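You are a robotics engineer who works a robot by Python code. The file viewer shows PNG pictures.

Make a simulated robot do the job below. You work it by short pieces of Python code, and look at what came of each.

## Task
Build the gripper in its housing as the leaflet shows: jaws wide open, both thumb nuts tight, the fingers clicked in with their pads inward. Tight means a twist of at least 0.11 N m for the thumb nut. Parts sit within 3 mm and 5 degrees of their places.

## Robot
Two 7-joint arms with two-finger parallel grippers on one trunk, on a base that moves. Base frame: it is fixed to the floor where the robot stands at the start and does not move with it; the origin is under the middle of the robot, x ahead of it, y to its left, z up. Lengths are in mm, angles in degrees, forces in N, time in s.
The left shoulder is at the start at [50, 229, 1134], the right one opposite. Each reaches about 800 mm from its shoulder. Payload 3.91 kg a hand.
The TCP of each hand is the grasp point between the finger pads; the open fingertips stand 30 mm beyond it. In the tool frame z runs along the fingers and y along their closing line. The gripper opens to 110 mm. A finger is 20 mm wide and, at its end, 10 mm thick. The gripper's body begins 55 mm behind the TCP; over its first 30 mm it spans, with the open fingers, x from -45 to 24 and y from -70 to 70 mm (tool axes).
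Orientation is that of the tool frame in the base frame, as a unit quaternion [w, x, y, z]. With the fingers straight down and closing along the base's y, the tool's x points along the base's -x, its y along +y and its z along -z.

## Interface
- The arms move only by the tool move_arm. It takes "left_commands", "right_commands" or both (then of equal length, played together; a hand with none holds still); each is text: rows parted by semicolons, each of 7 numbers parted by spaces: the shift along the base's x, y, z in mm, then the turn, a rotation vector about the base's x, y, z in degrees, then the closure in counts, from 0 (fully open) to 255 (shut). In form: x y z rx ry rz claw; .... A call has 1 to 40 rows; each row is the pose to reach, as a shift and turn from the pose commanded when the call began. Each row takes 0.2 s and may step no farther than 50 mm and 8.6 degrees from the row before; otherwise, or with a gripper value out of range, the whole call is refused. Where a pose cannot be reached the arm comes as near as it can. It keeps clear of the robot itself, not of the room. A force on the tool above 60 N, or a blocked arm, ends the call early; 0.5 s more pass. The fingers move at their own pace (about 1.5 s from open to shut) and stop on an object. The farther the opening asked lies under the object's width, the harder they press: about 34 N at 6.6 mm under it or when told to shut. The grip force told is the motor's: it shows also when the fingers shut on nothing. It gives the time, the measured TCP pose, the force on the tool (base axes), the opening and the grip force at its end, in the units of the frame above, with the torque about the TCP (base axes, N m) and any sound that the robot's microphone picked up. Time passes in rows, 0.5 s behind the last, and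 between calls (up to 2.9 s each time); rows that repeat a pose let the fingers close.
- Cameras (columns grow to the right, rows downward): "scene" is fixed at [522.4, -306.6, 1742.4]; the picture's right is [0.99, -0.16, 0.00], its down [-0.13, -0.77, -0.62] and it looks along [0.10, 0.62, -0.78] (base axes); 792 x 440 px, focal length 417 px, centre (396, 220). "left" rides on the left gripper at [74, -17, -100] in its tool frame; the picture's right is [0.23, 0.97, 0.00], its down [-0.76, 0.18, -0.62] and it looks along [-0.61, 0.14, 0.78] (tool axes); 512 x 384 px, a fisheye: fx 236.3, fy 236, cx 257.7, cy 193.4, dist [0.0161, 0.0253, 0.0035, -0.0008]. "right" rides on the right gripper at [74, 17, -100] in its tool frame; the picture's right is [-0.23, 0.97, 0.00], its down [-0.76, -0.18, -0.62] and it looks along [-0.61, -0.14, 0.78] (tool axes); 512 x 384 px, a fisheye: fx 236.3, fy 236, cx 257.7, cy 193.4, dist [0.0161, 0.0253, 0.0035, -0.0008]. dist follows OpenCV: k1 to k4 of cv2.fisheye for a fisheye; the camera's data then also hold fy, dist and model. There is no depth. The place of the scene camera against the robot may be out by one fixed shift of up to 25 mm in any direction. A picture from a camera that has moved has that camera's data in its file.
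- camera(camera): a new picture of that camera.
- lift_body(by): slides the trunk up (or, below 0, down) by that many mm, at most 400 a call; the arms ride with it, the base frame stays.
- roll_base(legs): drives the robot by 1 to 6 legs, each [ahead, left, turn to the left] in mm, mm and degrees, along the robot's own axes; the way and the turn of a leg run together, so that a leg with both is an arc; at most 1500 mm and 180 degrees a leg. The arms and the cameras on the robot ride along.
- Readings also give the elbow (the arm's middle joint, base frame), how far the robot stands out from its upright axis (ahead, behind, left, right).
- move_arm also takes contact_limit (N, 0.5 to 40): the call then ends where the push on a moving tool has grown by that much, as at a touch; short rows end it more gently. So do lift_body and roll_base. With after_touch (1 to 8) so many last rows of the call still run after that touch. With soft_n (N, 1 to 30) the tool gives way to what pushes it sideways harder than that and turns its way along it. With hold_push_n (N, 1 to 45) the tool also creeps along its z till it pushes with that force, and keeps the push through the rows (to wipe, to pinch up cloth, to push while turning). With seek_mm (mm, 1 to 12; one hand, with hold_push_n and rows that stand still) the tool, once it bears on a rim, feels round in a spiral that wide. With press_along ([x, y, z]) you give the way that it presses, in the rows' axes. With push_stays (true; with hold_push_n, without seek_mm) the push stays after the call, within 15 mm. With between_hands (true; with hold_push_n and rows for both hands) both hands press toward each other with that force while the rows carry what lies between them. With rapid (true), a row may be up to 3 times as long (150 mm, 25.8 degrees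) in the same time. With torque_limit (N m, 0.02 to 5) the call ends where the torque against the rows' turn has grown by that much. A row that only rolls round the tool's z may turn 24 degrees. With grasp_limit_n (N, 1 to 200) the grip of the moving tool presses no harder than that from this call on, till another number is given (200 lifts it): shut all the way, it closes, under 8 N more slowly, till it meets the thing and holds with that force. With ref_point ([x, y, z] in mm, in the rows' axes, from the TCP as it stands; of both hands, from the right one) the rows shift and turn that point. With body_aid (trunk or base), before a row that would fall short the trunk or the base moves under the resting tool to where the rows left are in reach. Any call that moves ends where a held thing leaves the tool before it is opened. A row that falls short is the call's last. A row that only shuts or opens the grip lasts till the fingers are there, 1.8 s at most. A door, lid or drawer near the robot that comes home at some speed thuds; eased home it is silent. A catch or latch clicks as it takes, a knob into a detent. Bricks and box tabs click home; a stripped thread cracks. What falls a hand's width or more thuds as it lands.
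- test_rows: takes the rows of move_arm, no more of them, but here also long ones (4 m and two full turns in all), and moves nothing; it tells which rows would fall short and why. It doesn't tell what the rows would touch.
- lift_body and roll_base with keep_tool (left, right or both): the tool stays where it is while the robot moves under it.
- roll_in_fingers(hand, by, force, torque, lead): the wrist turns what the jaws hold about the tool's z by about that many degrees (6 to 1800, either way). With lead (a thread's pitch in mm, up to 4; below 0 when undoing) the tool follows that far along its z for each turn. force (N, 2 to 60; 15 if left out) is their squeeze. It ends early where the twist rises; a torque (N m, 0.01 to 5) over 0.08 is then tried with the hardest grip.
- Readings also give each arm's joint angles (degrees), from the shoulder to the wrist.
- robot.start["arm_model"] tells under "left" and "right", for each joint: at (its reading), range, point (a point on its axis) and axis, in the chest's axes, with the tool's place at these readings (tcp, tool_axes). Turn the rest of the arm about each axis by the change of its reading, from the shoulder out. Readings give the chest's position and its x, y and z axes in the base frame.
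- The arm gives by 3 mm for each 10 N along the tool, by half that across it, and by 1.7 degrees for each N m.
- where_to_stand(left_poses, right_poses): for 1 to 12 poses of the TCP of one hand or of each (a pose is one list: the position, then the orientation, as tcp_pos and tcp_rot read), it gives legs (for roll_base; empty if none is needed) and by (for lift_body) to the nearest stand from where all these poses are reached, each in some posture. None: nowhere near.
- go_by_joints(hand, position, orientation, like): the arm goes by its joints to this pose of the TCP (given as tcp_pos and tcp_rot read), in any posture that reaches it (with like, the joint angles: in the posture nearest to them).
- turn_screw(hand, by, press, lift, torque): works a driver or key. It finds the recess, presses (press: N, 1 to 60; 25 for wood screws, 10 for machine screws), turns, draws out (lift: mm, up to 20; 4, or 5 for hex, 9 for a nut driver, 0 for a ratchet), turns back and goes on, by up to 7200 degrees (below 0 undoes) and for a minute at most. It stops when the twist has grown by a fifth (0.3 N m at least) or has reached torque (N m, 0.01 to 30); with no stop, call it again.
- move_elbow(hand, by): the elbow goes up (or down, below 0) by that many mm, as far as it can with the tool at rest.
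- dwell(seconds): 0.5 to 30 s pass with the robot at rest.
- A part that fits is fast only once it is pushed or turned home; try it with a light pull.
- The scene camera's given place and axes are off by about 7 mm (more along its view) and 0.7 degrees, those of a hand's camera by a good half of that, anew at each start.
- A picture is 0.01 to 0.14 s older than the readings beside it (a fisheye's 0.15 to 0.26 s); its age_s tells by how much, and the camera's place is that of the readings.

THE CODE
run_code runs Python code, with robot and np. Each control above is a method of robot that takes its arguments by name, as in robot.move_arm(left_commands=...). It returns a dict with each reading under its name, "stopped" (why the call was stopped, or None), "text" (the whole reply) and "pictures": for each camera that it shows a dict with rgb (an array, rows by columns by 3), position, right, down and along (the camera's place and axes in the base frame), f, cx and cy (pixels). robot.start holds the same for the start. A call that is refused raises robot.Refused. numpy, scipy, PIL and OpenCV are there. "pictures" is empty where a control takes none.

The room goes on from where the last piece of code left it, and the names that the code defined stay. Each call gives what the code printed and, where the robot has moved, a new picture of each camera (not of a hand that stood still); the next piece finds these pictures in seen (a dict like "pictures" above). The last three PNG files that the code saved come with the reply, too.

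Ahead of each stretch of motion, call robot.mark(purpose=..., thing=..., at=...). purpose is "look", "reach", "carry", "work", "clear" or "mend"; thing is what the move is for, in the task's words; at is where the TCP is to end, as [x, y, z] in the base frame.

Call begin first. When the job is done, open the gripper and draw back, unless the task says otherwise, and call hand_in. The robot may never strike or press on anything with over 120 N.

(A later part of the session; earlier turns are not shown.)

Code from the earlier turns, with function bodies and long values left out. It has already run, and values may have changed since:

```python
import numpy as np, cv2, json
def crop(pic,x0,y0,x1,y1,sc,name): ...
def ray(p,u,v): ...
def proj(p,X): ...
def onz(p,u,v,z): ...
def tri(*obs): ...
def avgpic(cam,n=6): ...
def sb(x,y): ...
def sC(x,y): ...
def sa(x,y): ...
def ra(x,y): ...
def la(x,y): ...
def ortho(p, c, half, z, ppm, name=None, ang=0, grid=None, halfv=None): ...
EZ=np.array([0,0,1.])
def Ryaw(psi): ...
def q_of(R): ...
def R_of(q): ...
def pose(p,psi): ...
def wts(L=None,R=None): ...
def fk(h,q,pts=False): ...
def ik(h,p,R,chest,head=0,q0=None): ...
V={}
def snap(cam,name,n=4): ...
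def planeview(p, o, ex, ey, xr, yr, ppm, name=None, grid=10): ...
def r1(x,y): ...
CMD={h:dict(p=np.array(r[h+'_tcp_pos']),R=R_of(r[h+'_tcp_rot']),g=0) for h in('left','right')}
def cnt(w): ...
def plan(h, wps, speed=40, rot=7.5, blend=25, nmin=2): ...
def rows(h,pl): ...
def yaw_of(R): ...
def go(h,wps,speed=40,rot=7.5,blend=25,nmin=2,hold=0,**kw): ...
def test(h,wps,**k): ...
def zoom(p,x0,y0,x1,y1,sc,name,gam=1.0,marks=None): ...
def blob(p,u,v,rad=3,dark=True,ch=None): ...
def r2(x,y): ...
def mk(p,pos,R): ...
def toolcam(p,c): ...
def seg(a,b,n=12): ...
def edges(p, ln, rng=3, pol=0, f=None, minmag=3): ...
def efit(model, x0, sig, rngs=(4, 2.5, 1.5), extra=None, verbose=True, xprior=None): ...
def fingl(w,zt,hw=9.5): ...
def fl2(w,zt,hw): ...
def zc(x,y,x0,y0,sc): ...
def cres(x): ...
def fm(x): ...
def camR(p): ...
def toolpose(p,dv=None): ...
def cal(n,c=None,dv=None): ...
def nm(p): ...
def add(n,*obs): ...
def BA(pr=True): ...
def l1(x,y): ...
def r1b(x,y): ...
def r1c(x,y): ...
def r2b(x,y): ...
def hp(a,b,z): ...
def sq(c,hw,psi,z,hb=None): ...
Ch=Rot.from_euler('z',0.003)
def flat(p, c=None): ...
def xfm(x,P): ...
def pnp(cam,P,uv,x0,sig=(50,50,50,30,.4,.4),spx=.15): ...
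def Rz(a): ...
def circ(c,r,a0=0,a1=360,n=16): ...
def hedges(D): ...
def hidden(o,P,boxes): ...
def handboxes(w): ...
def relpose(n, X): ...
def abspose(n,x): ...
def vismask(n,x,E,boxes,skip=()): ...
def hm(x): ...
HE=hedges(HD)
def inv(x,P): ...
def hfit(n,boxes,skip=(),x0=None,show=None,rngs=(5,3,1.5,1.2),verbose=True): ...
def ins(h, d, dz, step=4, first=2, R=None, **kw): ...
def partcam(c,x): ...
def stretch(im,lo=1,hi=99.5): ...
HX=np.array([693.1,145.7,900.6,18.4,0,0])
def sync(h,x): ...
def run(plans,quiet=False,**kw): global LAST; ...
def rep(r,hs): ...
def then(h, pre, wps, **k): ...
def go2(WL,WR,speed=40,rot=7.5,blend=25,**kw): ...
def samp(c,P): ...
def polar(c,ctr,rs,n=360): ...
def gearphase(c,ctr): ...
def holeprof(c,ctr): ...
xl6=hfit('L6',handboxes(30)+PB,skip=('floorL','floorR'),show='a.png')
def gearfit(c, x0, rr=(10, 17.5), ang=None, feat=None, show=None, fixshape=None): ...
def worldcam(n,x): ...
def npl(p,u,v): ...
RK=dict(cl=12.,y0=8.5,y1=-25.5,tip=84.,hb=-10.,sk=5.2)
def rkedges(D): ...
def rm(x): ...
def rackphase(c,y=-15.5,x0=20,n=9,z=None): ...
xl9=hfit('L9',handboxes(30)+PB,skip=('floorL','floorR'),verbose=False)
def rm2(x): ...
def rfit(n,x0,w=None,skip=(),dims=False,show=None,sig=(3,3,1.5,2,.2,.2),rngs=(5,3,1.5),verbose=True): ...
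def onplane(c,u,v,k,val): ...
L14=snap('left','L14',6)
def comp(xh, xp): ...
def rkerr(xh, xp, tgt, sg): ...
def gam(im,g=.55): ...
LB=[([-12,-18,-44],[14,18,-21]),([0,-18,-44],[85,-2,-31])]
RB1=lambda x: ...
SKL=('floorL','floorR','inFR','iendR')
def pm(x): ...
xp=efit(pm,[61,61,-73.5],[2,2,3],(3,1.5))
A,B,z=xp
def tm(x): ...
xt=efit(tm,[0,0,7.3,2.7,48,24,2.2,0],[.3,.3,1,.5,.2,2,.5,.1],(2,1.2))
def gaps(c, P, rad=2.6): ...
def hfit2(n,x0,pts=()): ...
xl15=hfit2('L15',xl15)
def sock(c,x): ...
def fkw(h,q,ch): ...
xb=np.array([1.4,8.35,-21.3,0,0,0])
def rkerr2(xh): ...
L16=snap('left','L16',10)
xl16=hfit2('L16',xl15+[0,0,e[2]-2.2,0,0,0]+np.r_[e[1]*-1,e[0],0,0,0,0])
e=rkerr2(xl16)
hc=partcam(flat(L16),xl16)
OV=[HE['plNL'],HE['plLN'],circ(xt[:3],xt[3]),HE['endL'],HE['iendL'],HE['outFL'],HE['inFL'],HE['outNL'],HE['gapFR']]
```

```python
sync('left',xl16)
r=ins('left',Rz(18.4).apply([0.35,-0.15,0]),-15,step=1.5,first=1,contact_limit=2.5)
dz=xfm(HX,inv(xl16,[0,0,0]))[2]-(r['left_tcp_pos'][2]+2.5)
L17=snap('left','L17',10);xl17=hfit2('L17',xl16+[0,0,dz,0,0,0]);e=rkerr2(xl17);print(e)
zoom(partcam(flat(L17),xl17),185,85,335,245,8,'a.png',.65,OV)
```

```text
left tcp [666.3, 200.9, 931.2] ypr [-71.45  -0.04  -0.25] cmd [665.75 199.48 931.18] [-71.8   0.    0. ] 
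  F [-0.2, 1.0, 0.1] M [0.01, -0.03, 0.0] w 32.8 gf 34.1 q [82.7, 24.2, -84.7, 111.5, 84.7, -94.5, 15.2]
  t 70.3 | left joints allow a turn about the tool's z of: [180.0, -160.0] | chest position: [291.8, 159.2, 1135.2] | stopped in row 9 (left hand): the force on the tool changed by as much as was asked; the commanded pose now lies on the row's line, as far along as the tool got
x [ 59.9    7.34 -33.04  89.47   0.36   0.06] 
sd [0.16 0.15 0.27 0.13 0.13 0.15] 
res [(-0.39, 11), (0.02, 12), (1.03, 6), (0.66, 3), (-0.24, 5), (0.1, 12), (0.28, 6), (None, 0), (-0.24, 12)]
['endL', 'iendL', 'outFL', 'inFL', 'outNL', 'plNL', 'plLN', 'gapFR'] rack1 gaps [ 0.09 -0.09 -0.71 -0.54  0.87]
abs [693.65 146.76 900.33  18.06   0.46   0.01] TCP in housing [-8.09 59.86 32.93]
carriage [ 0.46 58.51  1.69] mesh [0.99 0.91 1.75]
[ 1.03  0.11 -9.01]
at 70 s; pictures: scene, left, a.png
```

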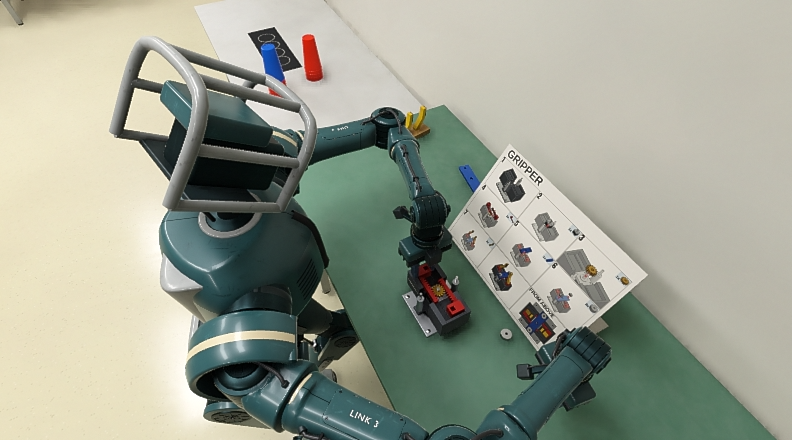

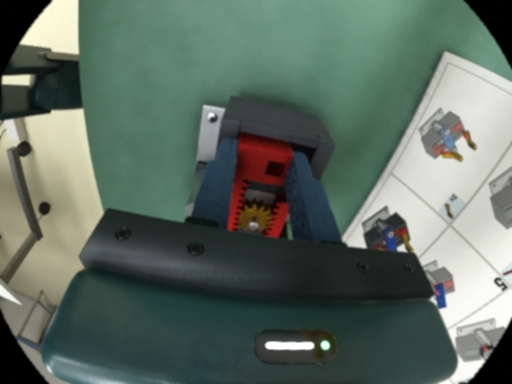

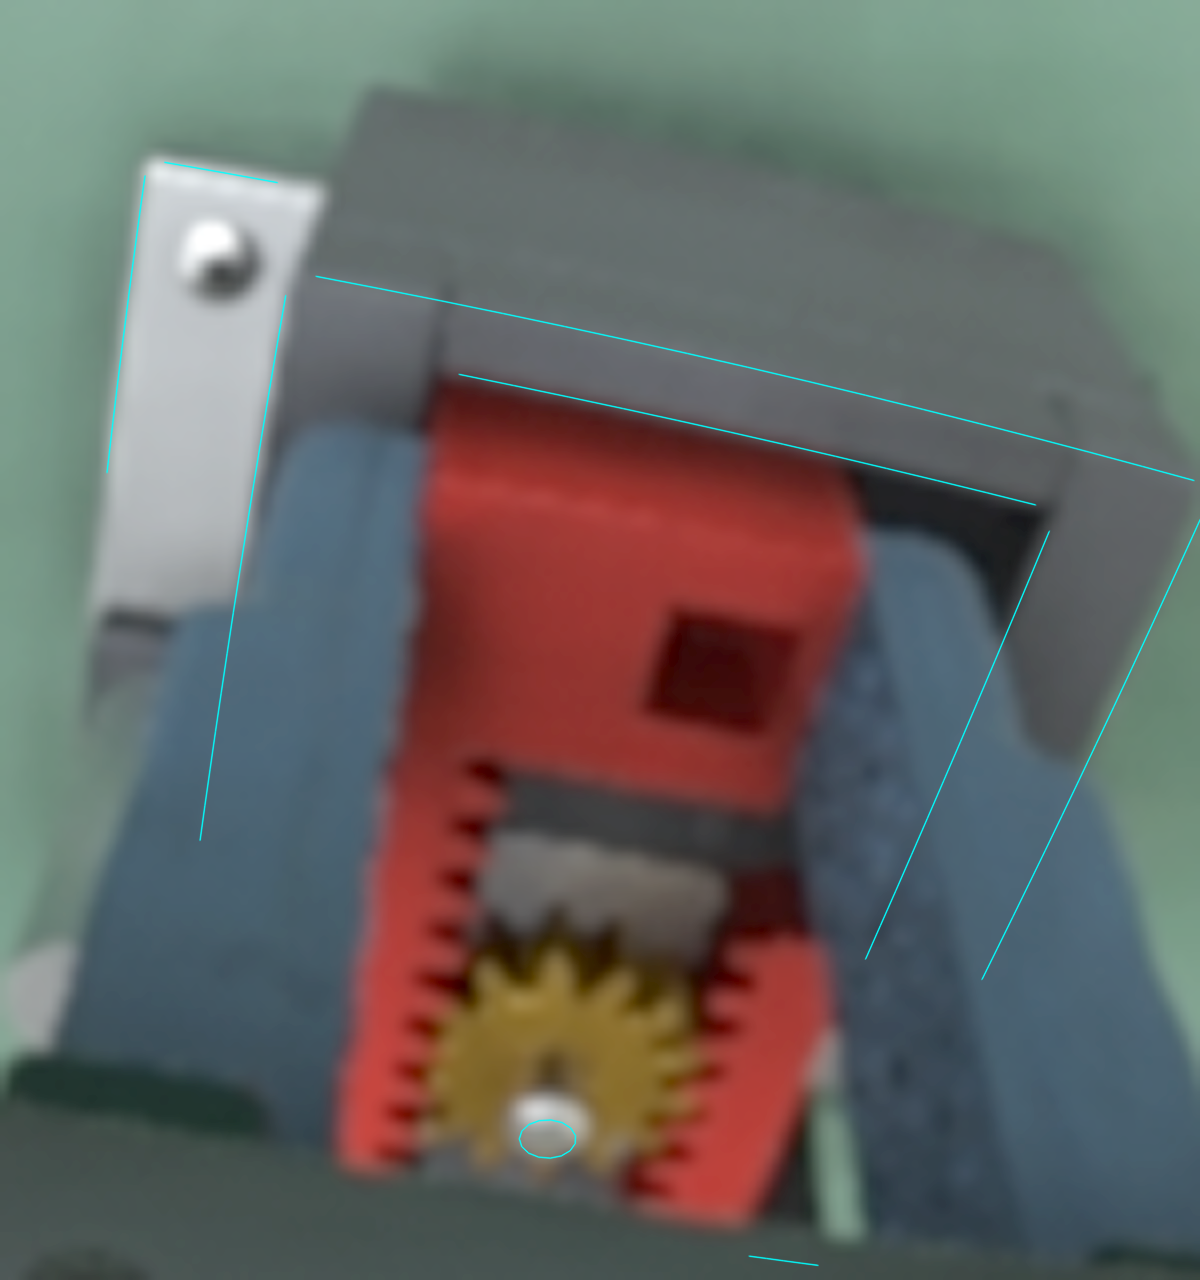

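```python
sync('left',xl17)
r=ins('left',Rz(18.4).apply([-0.9,0,0]),-4,step=1,first=2,R=Ryaw(-72.0),contact_limit=3)
L18=snap('left','L18',10);xl18=hfit2('L18',xl17+[0,0.8,1,0,0,0]);e=rkerr2(xl18);print(e)
zoom(partcam(flat(L18),xl18),185,85,335,245,8,'a.png',.65,OV)
```

```text
left tcp [665.7, 200.0, 929.0] ypr [-71.86  -0.07  -0.09] cmd [665.67 199.66 929.53] [-72.   0.   0.] 
  F [0.6, -0.6, 0.9] M [-0.01, -0.06, 0.08] w 32.8 gf 33.2 q [82.4, 24.0, -84.9, 111.5, 84.3, -94.3, 15.0]
  t 72.4 | left joints allow a turn about the tool's z of: [180.0, -160.0] | chest position: [291.8, 159.2, 1135.2] | stopped in row 6 (left hand): the force on the tool changed by as much as was asked; the commanded pose now lies on the row's line, as far along as the tool got
x [ 59.25   8.68 -30.92  89.84   0.48   0.1 ] 
sd [0.15 0.16 0.24 0.14 0.13 0.15] 
res [(0.57, 13), (-0.06, 12), (0.46, 6), (0.55, 3), (-0.25, 6), (0.1, 12), (0.23, 6), (None, 0), (-0.36, 12)]
['endL', 'iendL', 'outFL', 'inFL', 'outNL', 'plNL', 'plLN', 'gapFR'] rack1 gaps [-0.3  -0.31 -1.46  0.19  1.15]
abs [692.65 145.17 898.51  18.07   0.55   0.07] TCP in housing [-9.1  59.28 30.75]
carriage [-0.49 57.85 -0.48] mesh [-0.33  0.25 -0.38]
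[ -0.11  -0.55 -11.18]
at 72 s; pictures: scene, a.png
```

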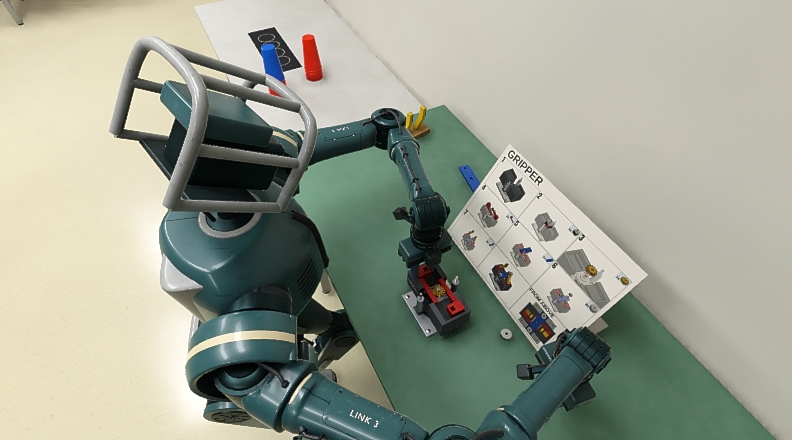

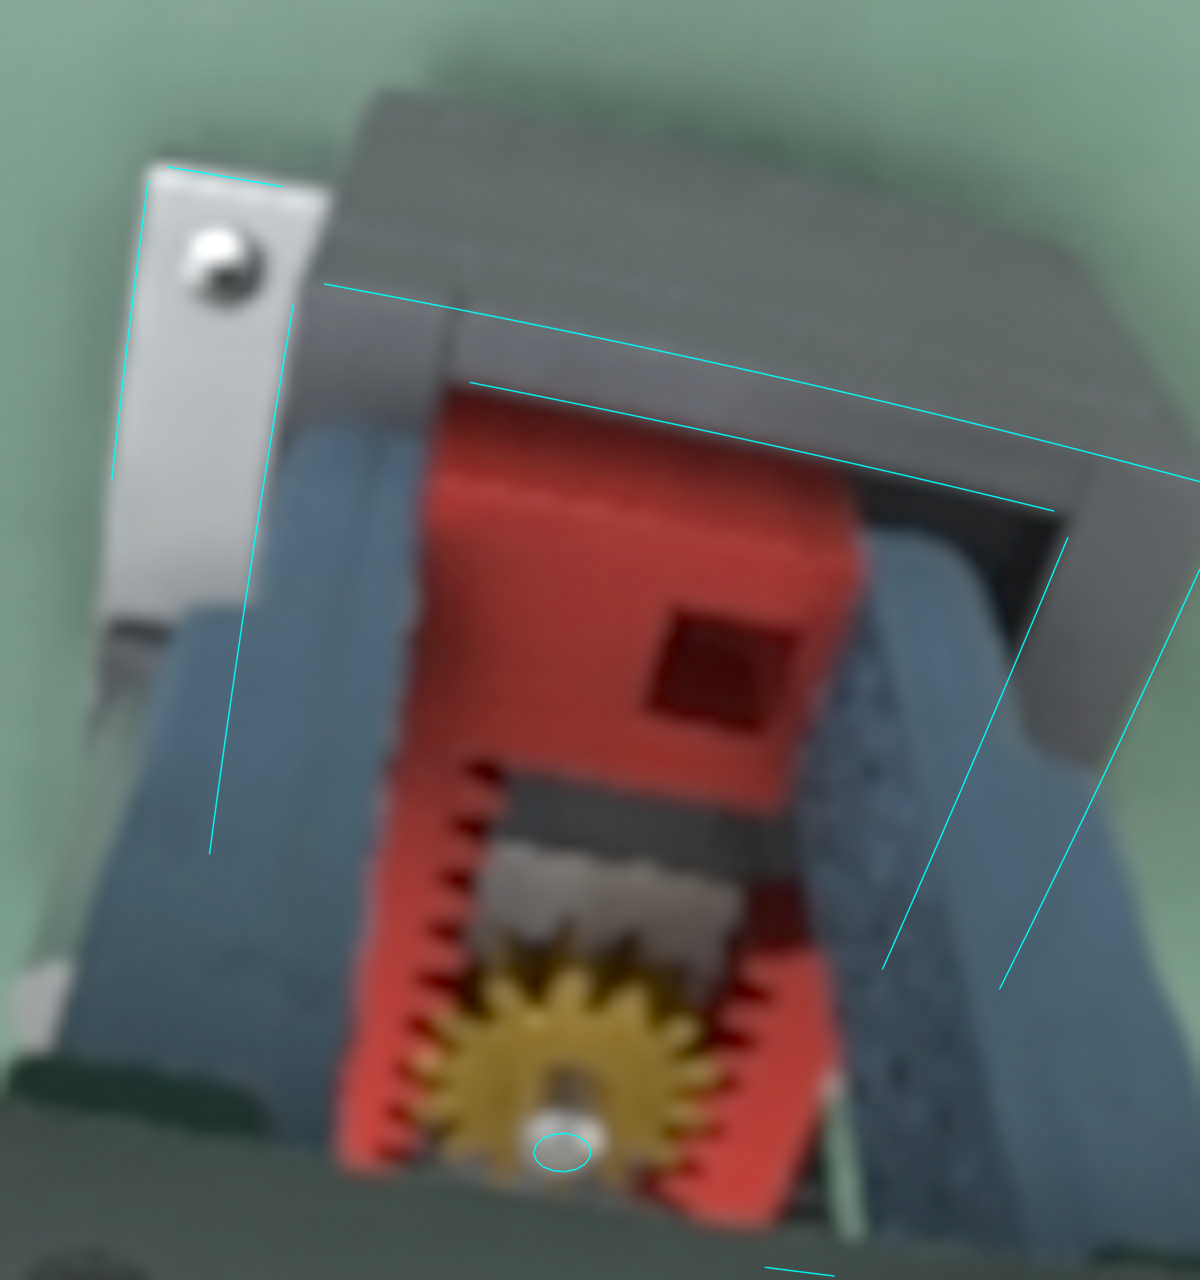

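```python
sync('left',xl18);c=CMD['left']
robot.mark(purpose="clear",thing="second rack",at=[666,200,985])
r=run({'left':then('left',[(c['p'],c['R'],cnt(41))],[(c['p']+[0,0,55],None,54)],speed=25)})
L19=snap('left','L19',10)
x0_=relpose('L19',HX+[0,1.5,-2.5,0,0.4,0])
def bx(x,lo,hi):
    P=xfm(x,[[a,b,c] for a in(lo[0],hi[0]) for b in(lo[1],hi[1]) for c in(lo[2],hi[2])]);return (P.min(0),P.max(0))
xl19=hfit('L19',handboxes(54)+RB1(x0_)+[bx(x0_,[-26,45,-11],[9,71,11])],skip=SKL+('inNL',),x0=x0_,verbose=False)
hc=partcam(flat(L19),xl19);RE=rkedges(RK)
zoom(hc,185,55,335,235,7,'a.png',.65,[xfm(np.array(X,float),ln) for X in([-.4,58,9.7,-90,0,0],[.4,-58.6,9.7,90,0,0]) for ln in RE.values()])
test('left',[([735,470,995],-76,None),([898,553,900],-81,None),([898,553,853],-81,None)])
```

```text
left tcp [665.8, 200.6, 982.0] ypr [-71.86  -0.07  -0.09] cmd [665.75 199.07 986.35] [-72.   0.   0.] 
  F [-0.9, -0.4, 0.5] M [0.04, -0.04, 0.0] w 52.6 gf 0.0 q [87.2, 23.5, -80.0, 111.2, 90.9, -99.3, 15.6]
  t 74.1 | left joints allow a turn about the tool's z of: [180.0, -150.0] | chest position: [291.7, 159.2, 1135.2]
housing abs [693.34 146.89 902.29  18.16   0.51   0.11]  TCP in housing [-9.44 59.91 81.11]
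every row is in reach
at 74 s; pictures: scene, left, a.png
```

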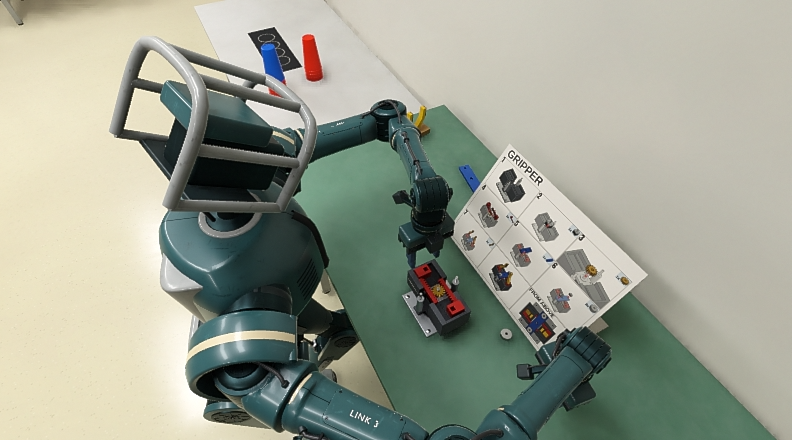

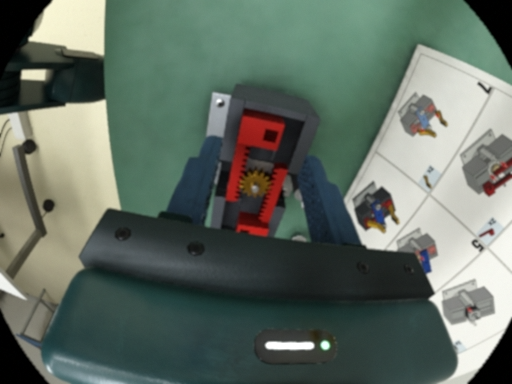

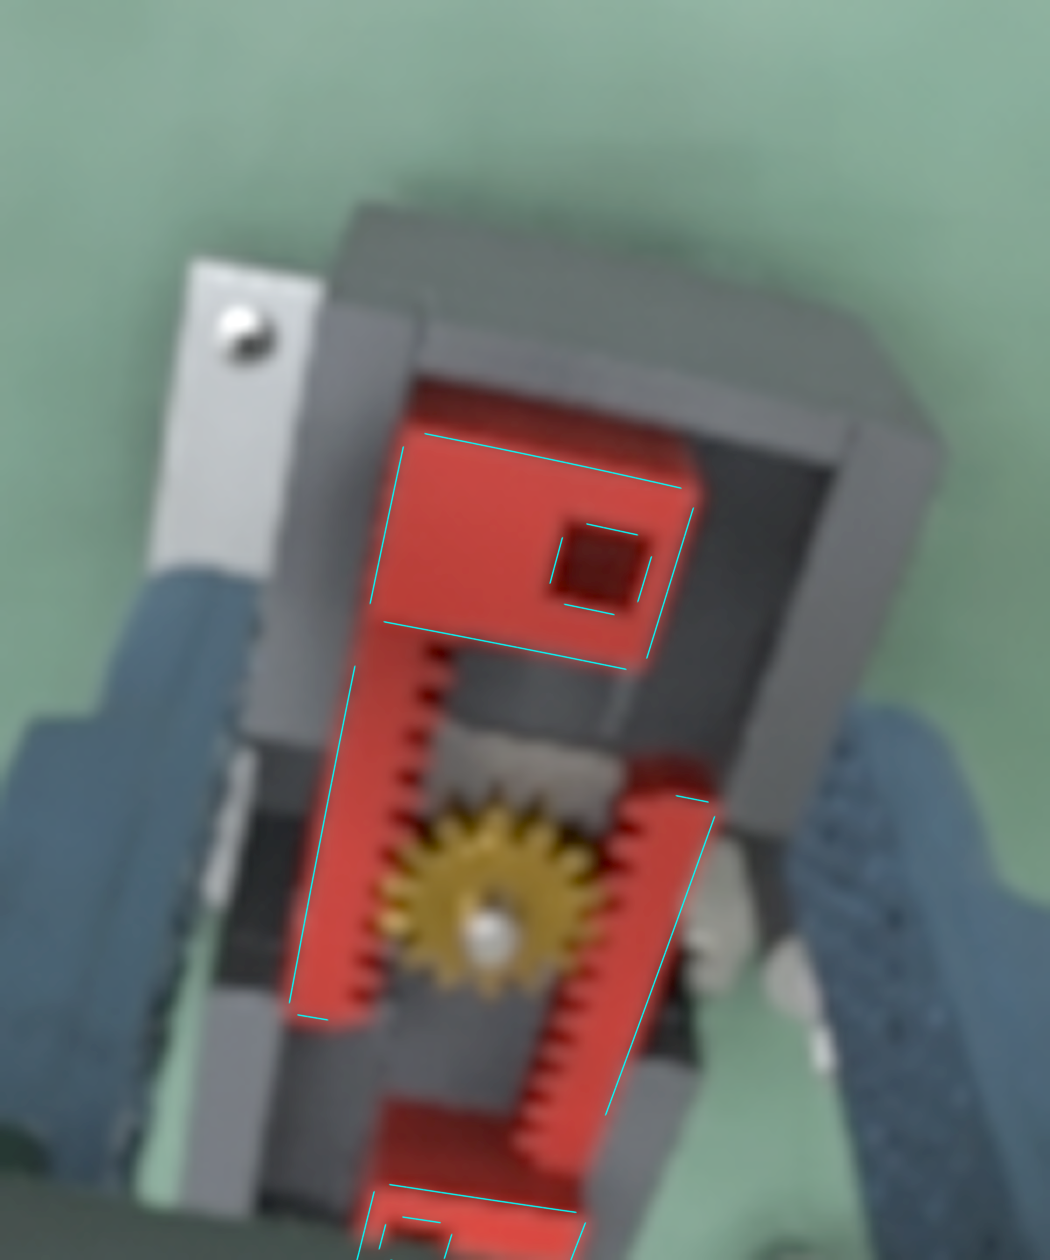

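```python
robot.mark(purpose="reach",thing="blue bridge",at=[898,553,854])
r=go('left',[([735,475,995],-76,None),([880,548,930],-81,None),([898,553,898],-81,None)],speed=38,blend=45,hold=1)
L20=snap('left','L20',10)
BD=dict(hl=61.,hw=17.,hs=48.,rh=3.6,rc=4.5)
def bedges(D):
    hl,hw,hs,rh,rc=[D[k] for k in BD]
    return dict(sl=seg([-hl+3,hw,0],[hl-3,hw,0],24),sr=seg([-hl+3,-hw,0],[hl-3,-hw,0],24),ef=seg([hl,-hw+3,0],[hl,hw-3,0],8),eb=seg([-hl,-hw+3,0],[-hl,hw-3,0],8),
       hf=circ([hs,0,0],rh),hb=circ([-hs,0,0],rh),hc=circ([0,0,0],rc))
c=flat(L20);x0_=relpose('L20',np.array([898,553,830,-81,0,0]))
BH=np.array([[-48,0,0],[0,0,0],[48,0,0.]])
uv=np.array([blob(L20,*u,6,ch=2)[1:] for u in proj(c,xfm(x0_,BH))]);x0_=pnp(c,BH,uv,x0_,sig=(5,5,5,5,.2,.2))
mdl=lambda x:[(c,xfm(x,ln)) for ln in bedges(dict(zip(BD,x[6:]))).values()]
xbr=efit(mdl,np.r_[x0_,list(BD.values())],[3,3,3,2,.2,.2,2,2,.02,1,1],(3,2,1.5));print(abspose('L20',xbr))
zoom(c,205,50,325,210,7,'a.png',.7,[e[1] for e in mdl(xbr)])
```

```text
left tcp [898.6, 553.9, 894.4] ypr [-80.92   0.1   -0.24] cmd [898. 553. 898.] [-81.   0.   0.] 
  F [-0.6, -0.1, 0.2] M [0.0, -0.01, 0.02] w 52.6 gf 0.1 q [81.2, 36.6, -79.4, 42.0, 81.4, -88.5, -76.2]
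  t 77.7 | left joints allow a turn about the tool's z of: [90.0, -250.0] | chest position: [292.0, 159.1, 1134.6]
pose [  0.25   4.22 -70.94  -0.41  -0.11   0.17] res px [-0.03 -0.07  0.06  0.16 -0.04 -0.09]
x [  0.44   4.24 -70.96  -0.44  -0.06   0.16  60.08  17.16  48.     3.13   4.26] 
sd [0.18 0.08 0.47 0.09 0.18 0.2  0.18 0.08 0.02 0.08 0.11] 
res [(-0.1, 24), (-0.0, 24), (0.06, 8), (0.05, 8), (0.11, 16), (-0.09, 16), (-0.0, 16)]
[902.06 555.07 824.4  -81.3    0.    -0.01]
at 78 s; pictures: scene, left, a.png
```

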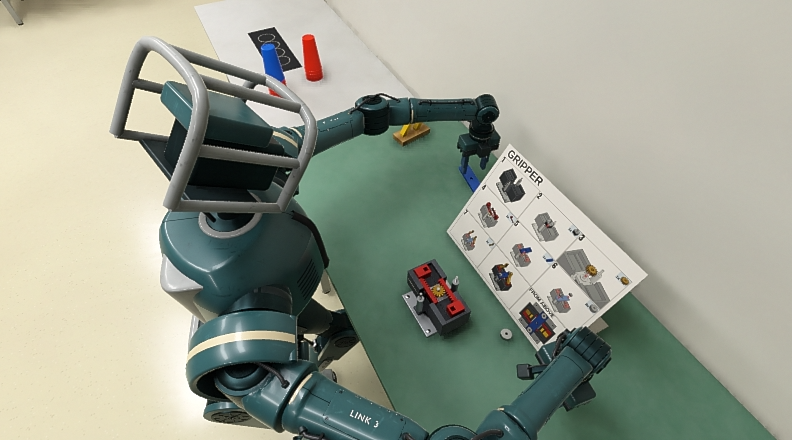

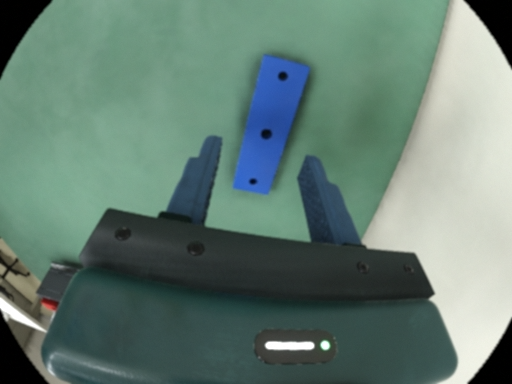

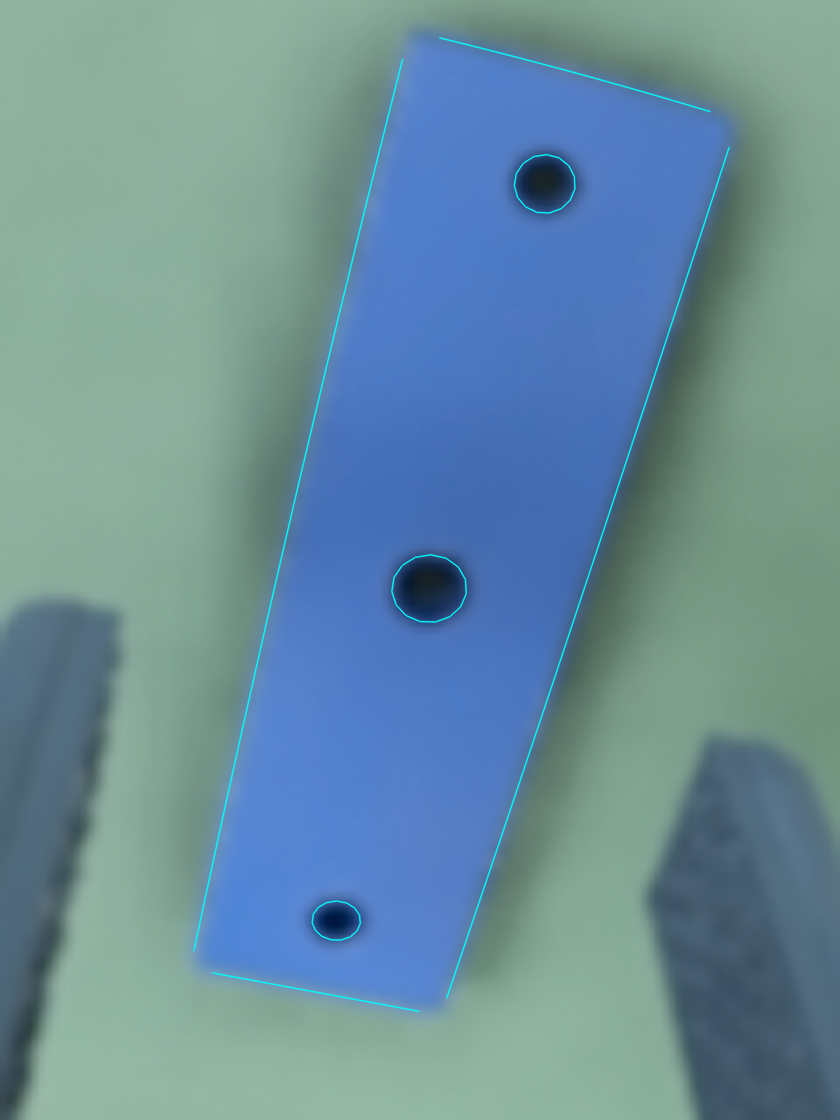

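```python
BD.update(zip(BD,xbr[6:]));BE=bedges(BD)
for n in('L2','L4','L1'):
    c=flat(V[n]);x0_=relpose(n,np.array([899,554,829.5,-81.3,0,0]))
    P=BH[1:] if n!='L1' else BH
    uv=np.array([blob(V[n],*u,3.5 if n=='L2' else 3,ch=2)[1:] for u in proj(c,xfm(x0_,P))]);x0_=pnp(c,P,uv,x0_,sig=(5,5,1,.2,.1,.1))
    pc=partcam(c,x0_);zs=np.arange(4,-14,-.5)
    I=samp(pc,np.stack(np.broadcast_arrays(np.arange(5,45,1.)[None],-17.,zs[:,None]),-1)).mean(1)
    print(n,[(float(z),int(a[1]),int(a[2])) for z,a in zip(zs[::2],I[::2])])
tgt=CMD['left']['p']+Rz(-81).apply([xbr[0],xbr[1],xbr[2]+31])
r=go('left',[(tgt,-81.4,47)],speed=16,hold=1)
L21=snap('left','L21',8);c=flat(L21);x0_=np.array([0,0,-31,0,0,0.])
uv=np.array([blob(L21,*u,7,ch=2)[1:] for u in proj(c,xfm(x0_,BH))]);xbr=pnp(c,BH,uv,x0_,sig=(5,5,5,5,.2,.2))
```

```text
pose [ 93.99  59.05 -71.49 -81.16   0.04   0.26] res px [ 0.01  0.06 -0.01 -0.05]
L2 [(4.0, 82, 152), (3.0, 82, 152), (2.0, 81, 148), (1.0, 76, 140), (0.0, 66, 126), (-1.0, 53, 108), (-2.0, 42, 92), (-3.0, 35, 83), (-4.0, 33, 78), (-5.0, 34, 74), (-6.0, 36, 72), (-7.0, 42, 70), (-8.0, 51, 69), (-9.0, 59, 68), (-10.0, 66, 67), (-11.0, 71, 65), (-12.0, 74, 64), (-13.0, 76, 64)]
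pose [ 160.21   57.89 -179.82  -86.65    0.15   -0.32] res px [-0.07 -0.12  0.07  0.1 ]
L4 [(4.0, 95, 176), (3.0, 93, 172), (2.0, 89, 165), (1.0, 83, 156), (0.0, 76, 144), (-1.0, 67, 131), (-2.0, 58, 117), (-3.0, 50, 104), (-4.0, 46, 94), (-5.0, 46, 88), (-6.0, 50, 84), (-7.0, 56, 84), (-8.0, 64, 84), (-9.0, 72, 85), (-10.0, 79, 85), (-11.0, 85, 85), (-12.0, 89, 84), (-13.0, 92, 83)]
pose [ 310.65   -5.06 -315.95  -81.44   -0.05   -0.  ] res px [-0.06  0.01 -0.08  0.05  0.15 -0.07]
L1 [(4.0, 104, 191), (3.0, 101, 186), (2.0, 97, 179), (1.0, 92, 171), (0.0, 86, 161), (-1.0, 81, 151), (-2.0, 77, 141), (-3.0, 74, 132), (-4.0, 74, 125), (-5.0, 77, 121), (-6.0, 82, 119), (-7.0, 89, 118), (-8.0, 98, 119), (-9.0, 106, 120), (-10.0, 114, 121), (-11.0, 120, 122), (-12.0, 126, 123), (-13.0, 131, 123)]
left tcp [902.5, 552.4, 854.7] ypr [-81.4   -0.15  -0.17] cmd [902.26 553.23 858.04] [-81.4   0.    0. ] 
  F [-0.4, -0.9, -1.1] M [0.03, 0.01, 0.0] w 46.2 gf 0.1 q [77.5, 33.5, -78.9, 36.2, 80.7, -84.2, -79.4]
  t 78.9 | left joints allow a turn about the tool's z of: [90.0, -250.0] | chest position: [291.8, 159.2, 1134.6]
pose [  0.2   -2.44 -30.45  -0.12  -0.14   0.  ] res px [-0.05 -0.09  0.13  0.23 -0.08 -0.16]
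at 79 s; pictures: scene, left
```

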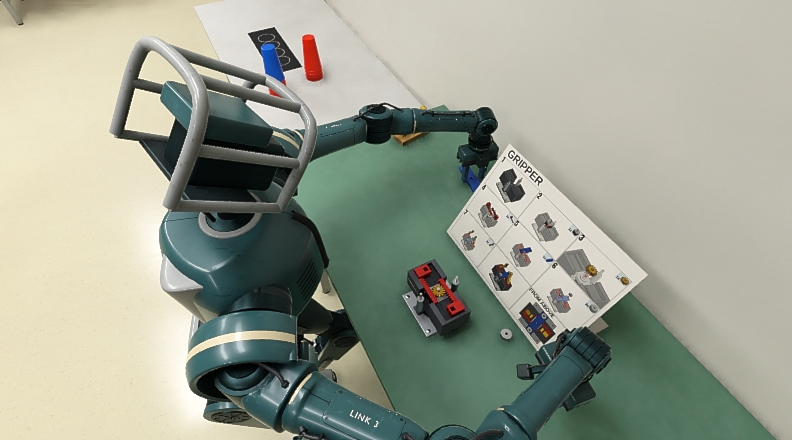

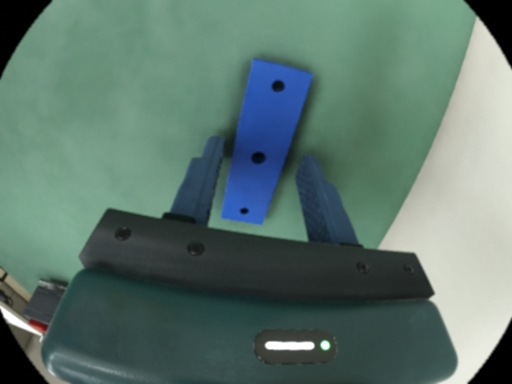

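```python
tgt=CMD['left']['p']+Rz(-81.4).apply([0,-2.0,-6])
r=go('left',[(tgt,None,None)],speed=4,contact_limit=4)
L22=snap('left','L22',6);c=flat(L22)
def bfit(n,x0,sig=(5,5,5,5,.2,.2)):
    c=flat(V[n]);uv=np.array([blob(V[n],*u,rr,ch=2)[1:] for u,rr in zip(proj(c,xfm(x0,BH)),(8,9,5.5))]);x=pnp(c,BH,uv,x0,sig=sig)
    return x
xbr=bfit('L22',np.array([0,0,-24.5,0,0,0.]))
if -25.3<xbr[2]<-22.3:
    c=CMD['left'];r=run({'left':[(c['p'],c['R'],cnt(26))]})
    L23=snap('left','L23',8);xbr=bfit('L23',np.r_[xbr[0],0,xbr[2],0,0,0])
```

```text
left tcp [900.1, 554.7, 849.6] ypr [-81.24   0.     0.  ] cmd [900.28 552.93 852.04] [-81.4   0.    0. ] 
  F [0.0, -0.3, 0.8] M [-0.01, -0.05, -0.03] w 46.6 gf 0.0 q [76.8, 34.0, -78.8, 37.0, 80.6, -83.6, -79.0]
  t 80.0 | left joints allow a turn about the tool's z of: [90.0, -250.0] | chest position: [291.7, 159.1, 1134.6]
pose [ -0.1   -1.57 -21.93   0.04  -0.12  -0.  ] res px [-0.03 -0.06  0.07  0.16 -0.04 -0.12]
at 80 s; pictures: scene, left
```

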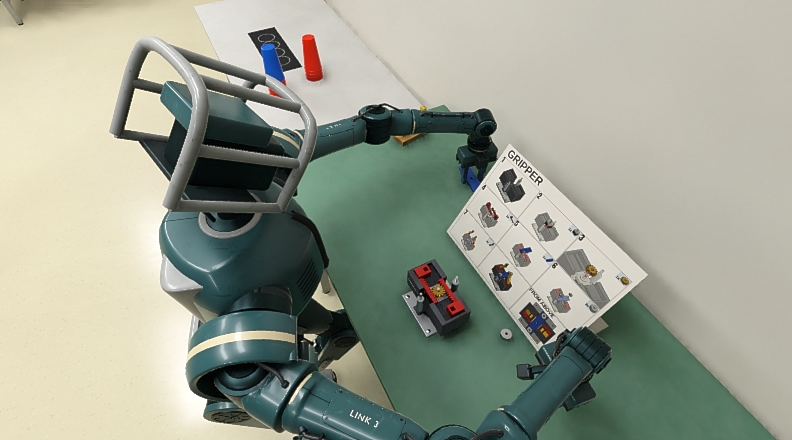

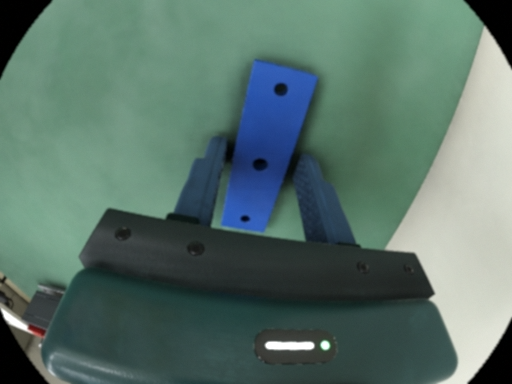

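```python
c=CMD['left'];tL=xfm(HX,[0,0,61])
robot.mark(purpose="carry",thing="blue bridge",at=xfm(HX,[0,0,30]).round(1).tolist())
pl=then('left',[(c['p'],c['R'],cnt(26))],[(c['p']+[0,0,45],None,None),([870,548,950],-75,None),([730,475,1000],-45,None),(tL+[0,12,38],18.3,None),(tL+[0,0,22],None,None),(tL,None,None)],speed=38,blend=22)
r=run({'left':pl+[pl[-1]]})
L24=snap('left','L24',10);xbr=bfit('L24',np.r_[xbr[0],0,xbr[2],0,0,0],sig=(5,5,5,5,.5,.2))
CARR=lambda x:[bx(x,[-9,-72,-11],[26,-45,11]),bx(x,[-26,45,-11],[9,72,11])]
BB=[([-62,-18.5,-31],[62,18.5,-21])]
x0_=relpose('L24',HX+[0,1.5,-2.5,0,0,0]);SKB=('floorL','floorR')
xl24=hfit('L24',handboxes(34)+BB+CARR(x0_),skip=SKB,x0=x0_,show='a.png');print(comp(xl24,xbr))
```

```text
left tcp [693.0, 145.8, 959.2] ypr [18.19  0.24 -0.08] cmd [693.1 145.7 961.6] [18.3  0.   0. ] 
  F [0.0, 0.8, -1.0] M [-0.03, 0.02, 0.03] w 33.0 gf 34.1 q [86.8, 13.3, -83.3, 98.4, 87.9, -96.2, 102.9]
  t 84.9 | left joints allow a turn about the tool's z of: [270.0, -70.0] | chest position: [292.0, 160.5, 1131.2]
pose [  0.28  -0.14 -20.54  -0.06   0.39   0.  ] res px [-0.03  0.02  0.06 -0.07 -0.04  0.05]
x [ -0.27   0.79 -60.47   0.12   0.15   0.11] 
sd [0.07 0.1  0.16 0.07 0.1  0.13] 
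res [(0.01, 16), (0.0, 3), (0.03, 12), (-0.32, 3), (-0.15, 16), (0.2, 4), (-0.31, 9), (0.19, 13), (-0.06, 12), (-0.31, 5), (0.08, 12), (-0.03, 6)]
['endL', 'iendL', 'outNL', 'inNL', 'endR', 'iendR', 'outFR', 'outNR', 'inNR', 'gapNR', 'plNL', 'plLN']
housing abs [692.78 147.96 899.18  18.3    0.4    0.03]  TCP in housing [ 0.12 -0.67 60.47]
[ 0.45 -0.85 39.94 -0.18  0.25 -0.11]
at 85 s; pictures: scene, left, a.png
```

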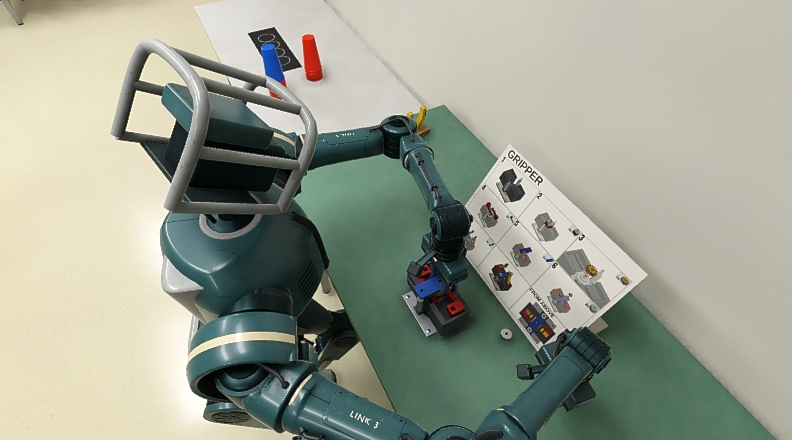

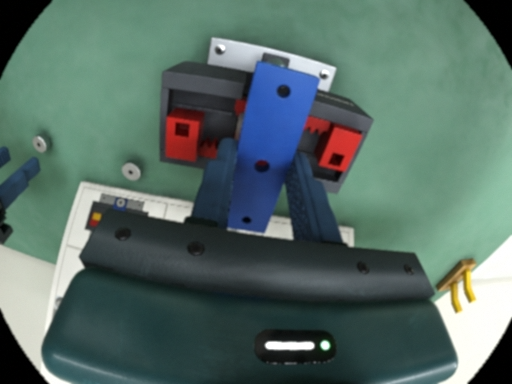

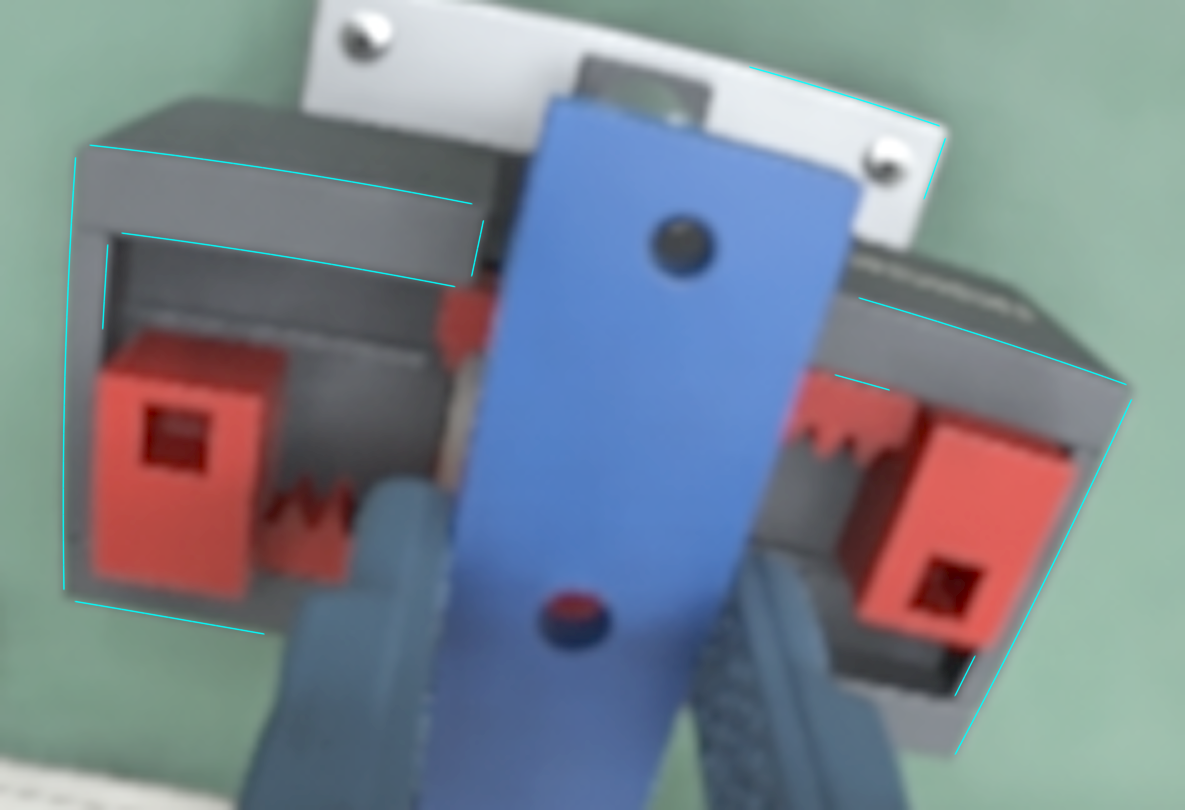

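```python
c=flat(L24);M=vismask('L24',xbr,BE,handboxes(37));fb=lambda I:I[...,2]-0.5*I[...,0]-0.5*I[...,1]
xbr=efit(lambda x:[(c,xfm(x,BE[k][m]),0,fb) for k,m in M.items()],xbr,[2,2,2,1,.4,.2],(2,1.5));print(comp(xl24,xbr))
HE['plNR']=seg([-A,-B+2,xp[2]],[-A,-20,xp[2]]);HE['plRN']=seg([-A+2,-B,xp[2]],[-46,-B,xp[2]],6)
def brerr(xh):
    P=inv(xh,xfm(xbr,[[-48,0,-8],[48,0,-8]]))-[[-48,0,0],[48,0,0]];print('holes',P[0],P[1]);return P.mean(0)
e=brerr(xl24);sync('left',xl24)
r=go('left',[(CMD['left']['p']+Rz(18.4).apply([-e[0],-e[1]*.7,25-e[2]]),18.45,None)],speed=10,hold=1)
L25=snap('left','L25',8);x0_=relpose('L25',HX+[0,1.8,-2,0,.3,0])
xl25=hfit('L25',handboxes(34)+BB+CARR(x0_),skip=SKB,x0=x0_,verbose=False);e=brerr(xl25)
zoom(flat(L25),255,60,315,120,16,'a.png',.7,[xfm(xl25,circ([-48,0,22.4],2.05)),xfm(xbr,circ([-48,0,-8],3.2))])
```

```text
x [  0.4   -0.25 -20.89  -0.24   0.14  -0.07] 
sd [0.12 0.1  0.27 0.13 0.26 0.2 ] 
res [(-0.23, 21), (0.3, 11), (0.46, 8), (-0.0, 4), (-0.31, 16), (-0.26, 16)]
[ 0.57 -0.97 39.58 -0.36 -0.01 -0.18]
holes [ 0.57 -0.69 31.58] [ 0.57 -1.29 31.59]
left tcp [693.5, 147.6, 951.7] ypr [18.75  0.24 -0.08] cmd [692.67 145.58 954.49] [18.45  0.    0.  ] 
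  F [0.2, -0.1, -1.1] M [0.02, 0.0, 0.0] w 33.0 gf 33.8 q [86.1, 13.5, -83.8, 98.8, 87.2, -95.7, 103.4]
  t 85.7 | left joints allow a turn about the tool's z of: [270.0, -70.0] | chest position: [292.0, 160.5, 1131.2]
housing abs [693.58 147.64 897.17  18.3    0.4    0.08]  TCP in housing [-0.15  0.99 55.11]
holes [ 0.31  0.57 26.2 ] [ 0.3   0.77 26.24]
at 86 s; pictures: scene, left, a.png
```

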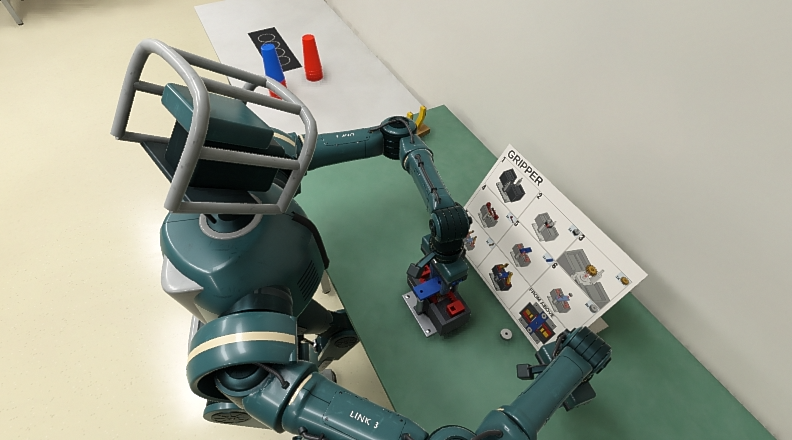

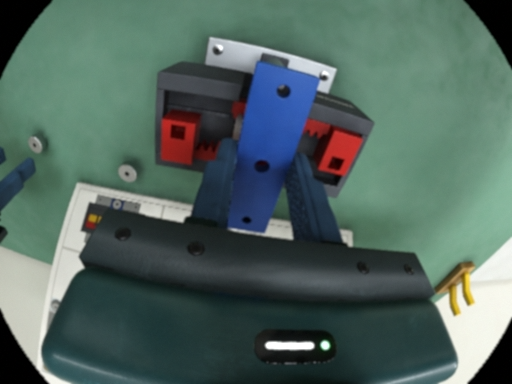

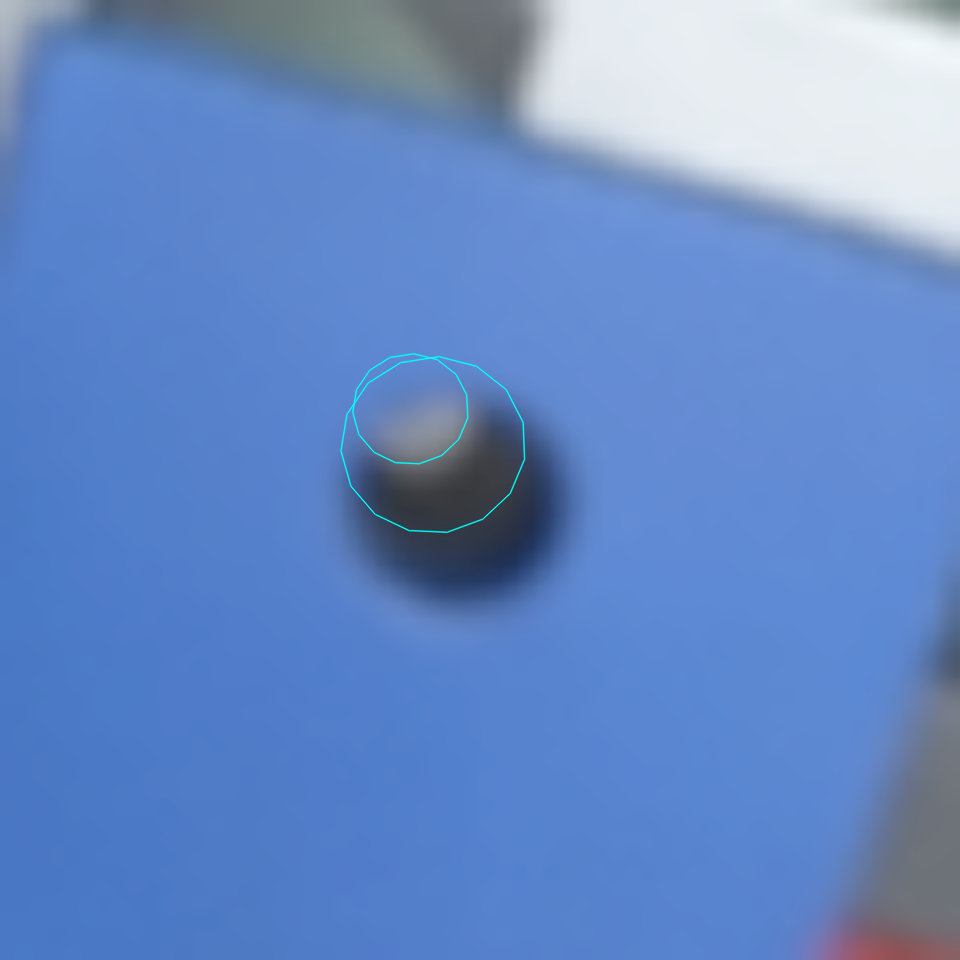

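```python
sync('left',xl25)
r=ins('left',Rz(18.4).apply([-0.3,-0.55,-1]),-27.5,step=2.5,first=2,contact_limit=4)
L26=snap('left','L26',8);x0_=relpose('L26',HX+[0,1.8,-2.5,0,.3,0])
xl26=hfit('L26',handboxes(34)+BB+CARR(x0_),skip=SKB,x0=x0_,verbose=False,show='a.png');e=brerr(xl26)
c=flat(L26);xbr2=efit(lambda x:[(c,xfm(x,BE[k][m]),0,fb) for k,m in M.items() if k[0]!='h'],xbr,[1,1,.5,1,3,.2],(3,1.5));print(comp(xl26,xbr2))
```

```text
left tcp [692.1, 146.9, 928.0] ypr [18.76  0.04 -0.23] cmd [692.53 145.98 927.96] [18.45  0.    0.  ] 
  F [-0.2, 0.9, 0.6] M [0.03, -0.09, -0.02] w 33.0 gf 33.6 q [83.8, 13.6, -85.4, 99.0, 84.5, -93.9, 103.4]
  t 89.0 | left joints allow a turn about the tool's z of: [270.0, -70.0] | chest position: [291.9, 160.5, 1131.2] | stopped in row 13 (left hand): the force on the tool changed by as much as was asked; the commanded pose now lies on the row's line, as far along as the tool got
housing abs [692.83 146.57 899.    18.35   0.31  -0.06]  TCP in housing [-0.83  0.38 30.55]
holes [-0.3  -0.07  1.52] [-0.3   0.23  1.79]
x [  0.32  -0.28 -21.07  -0.49  -0.75  -0.07] 
sd [0.13 0.14 0.42 0.22 0.87 0.2 ] 
res [(0.01, 21), (0.01, 11), (-0.06, 8)]
[-0.4   0.08  9.47 -0.07 -1.05 -0.16]
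at 89 s; pictures: scene, left, a.png
```

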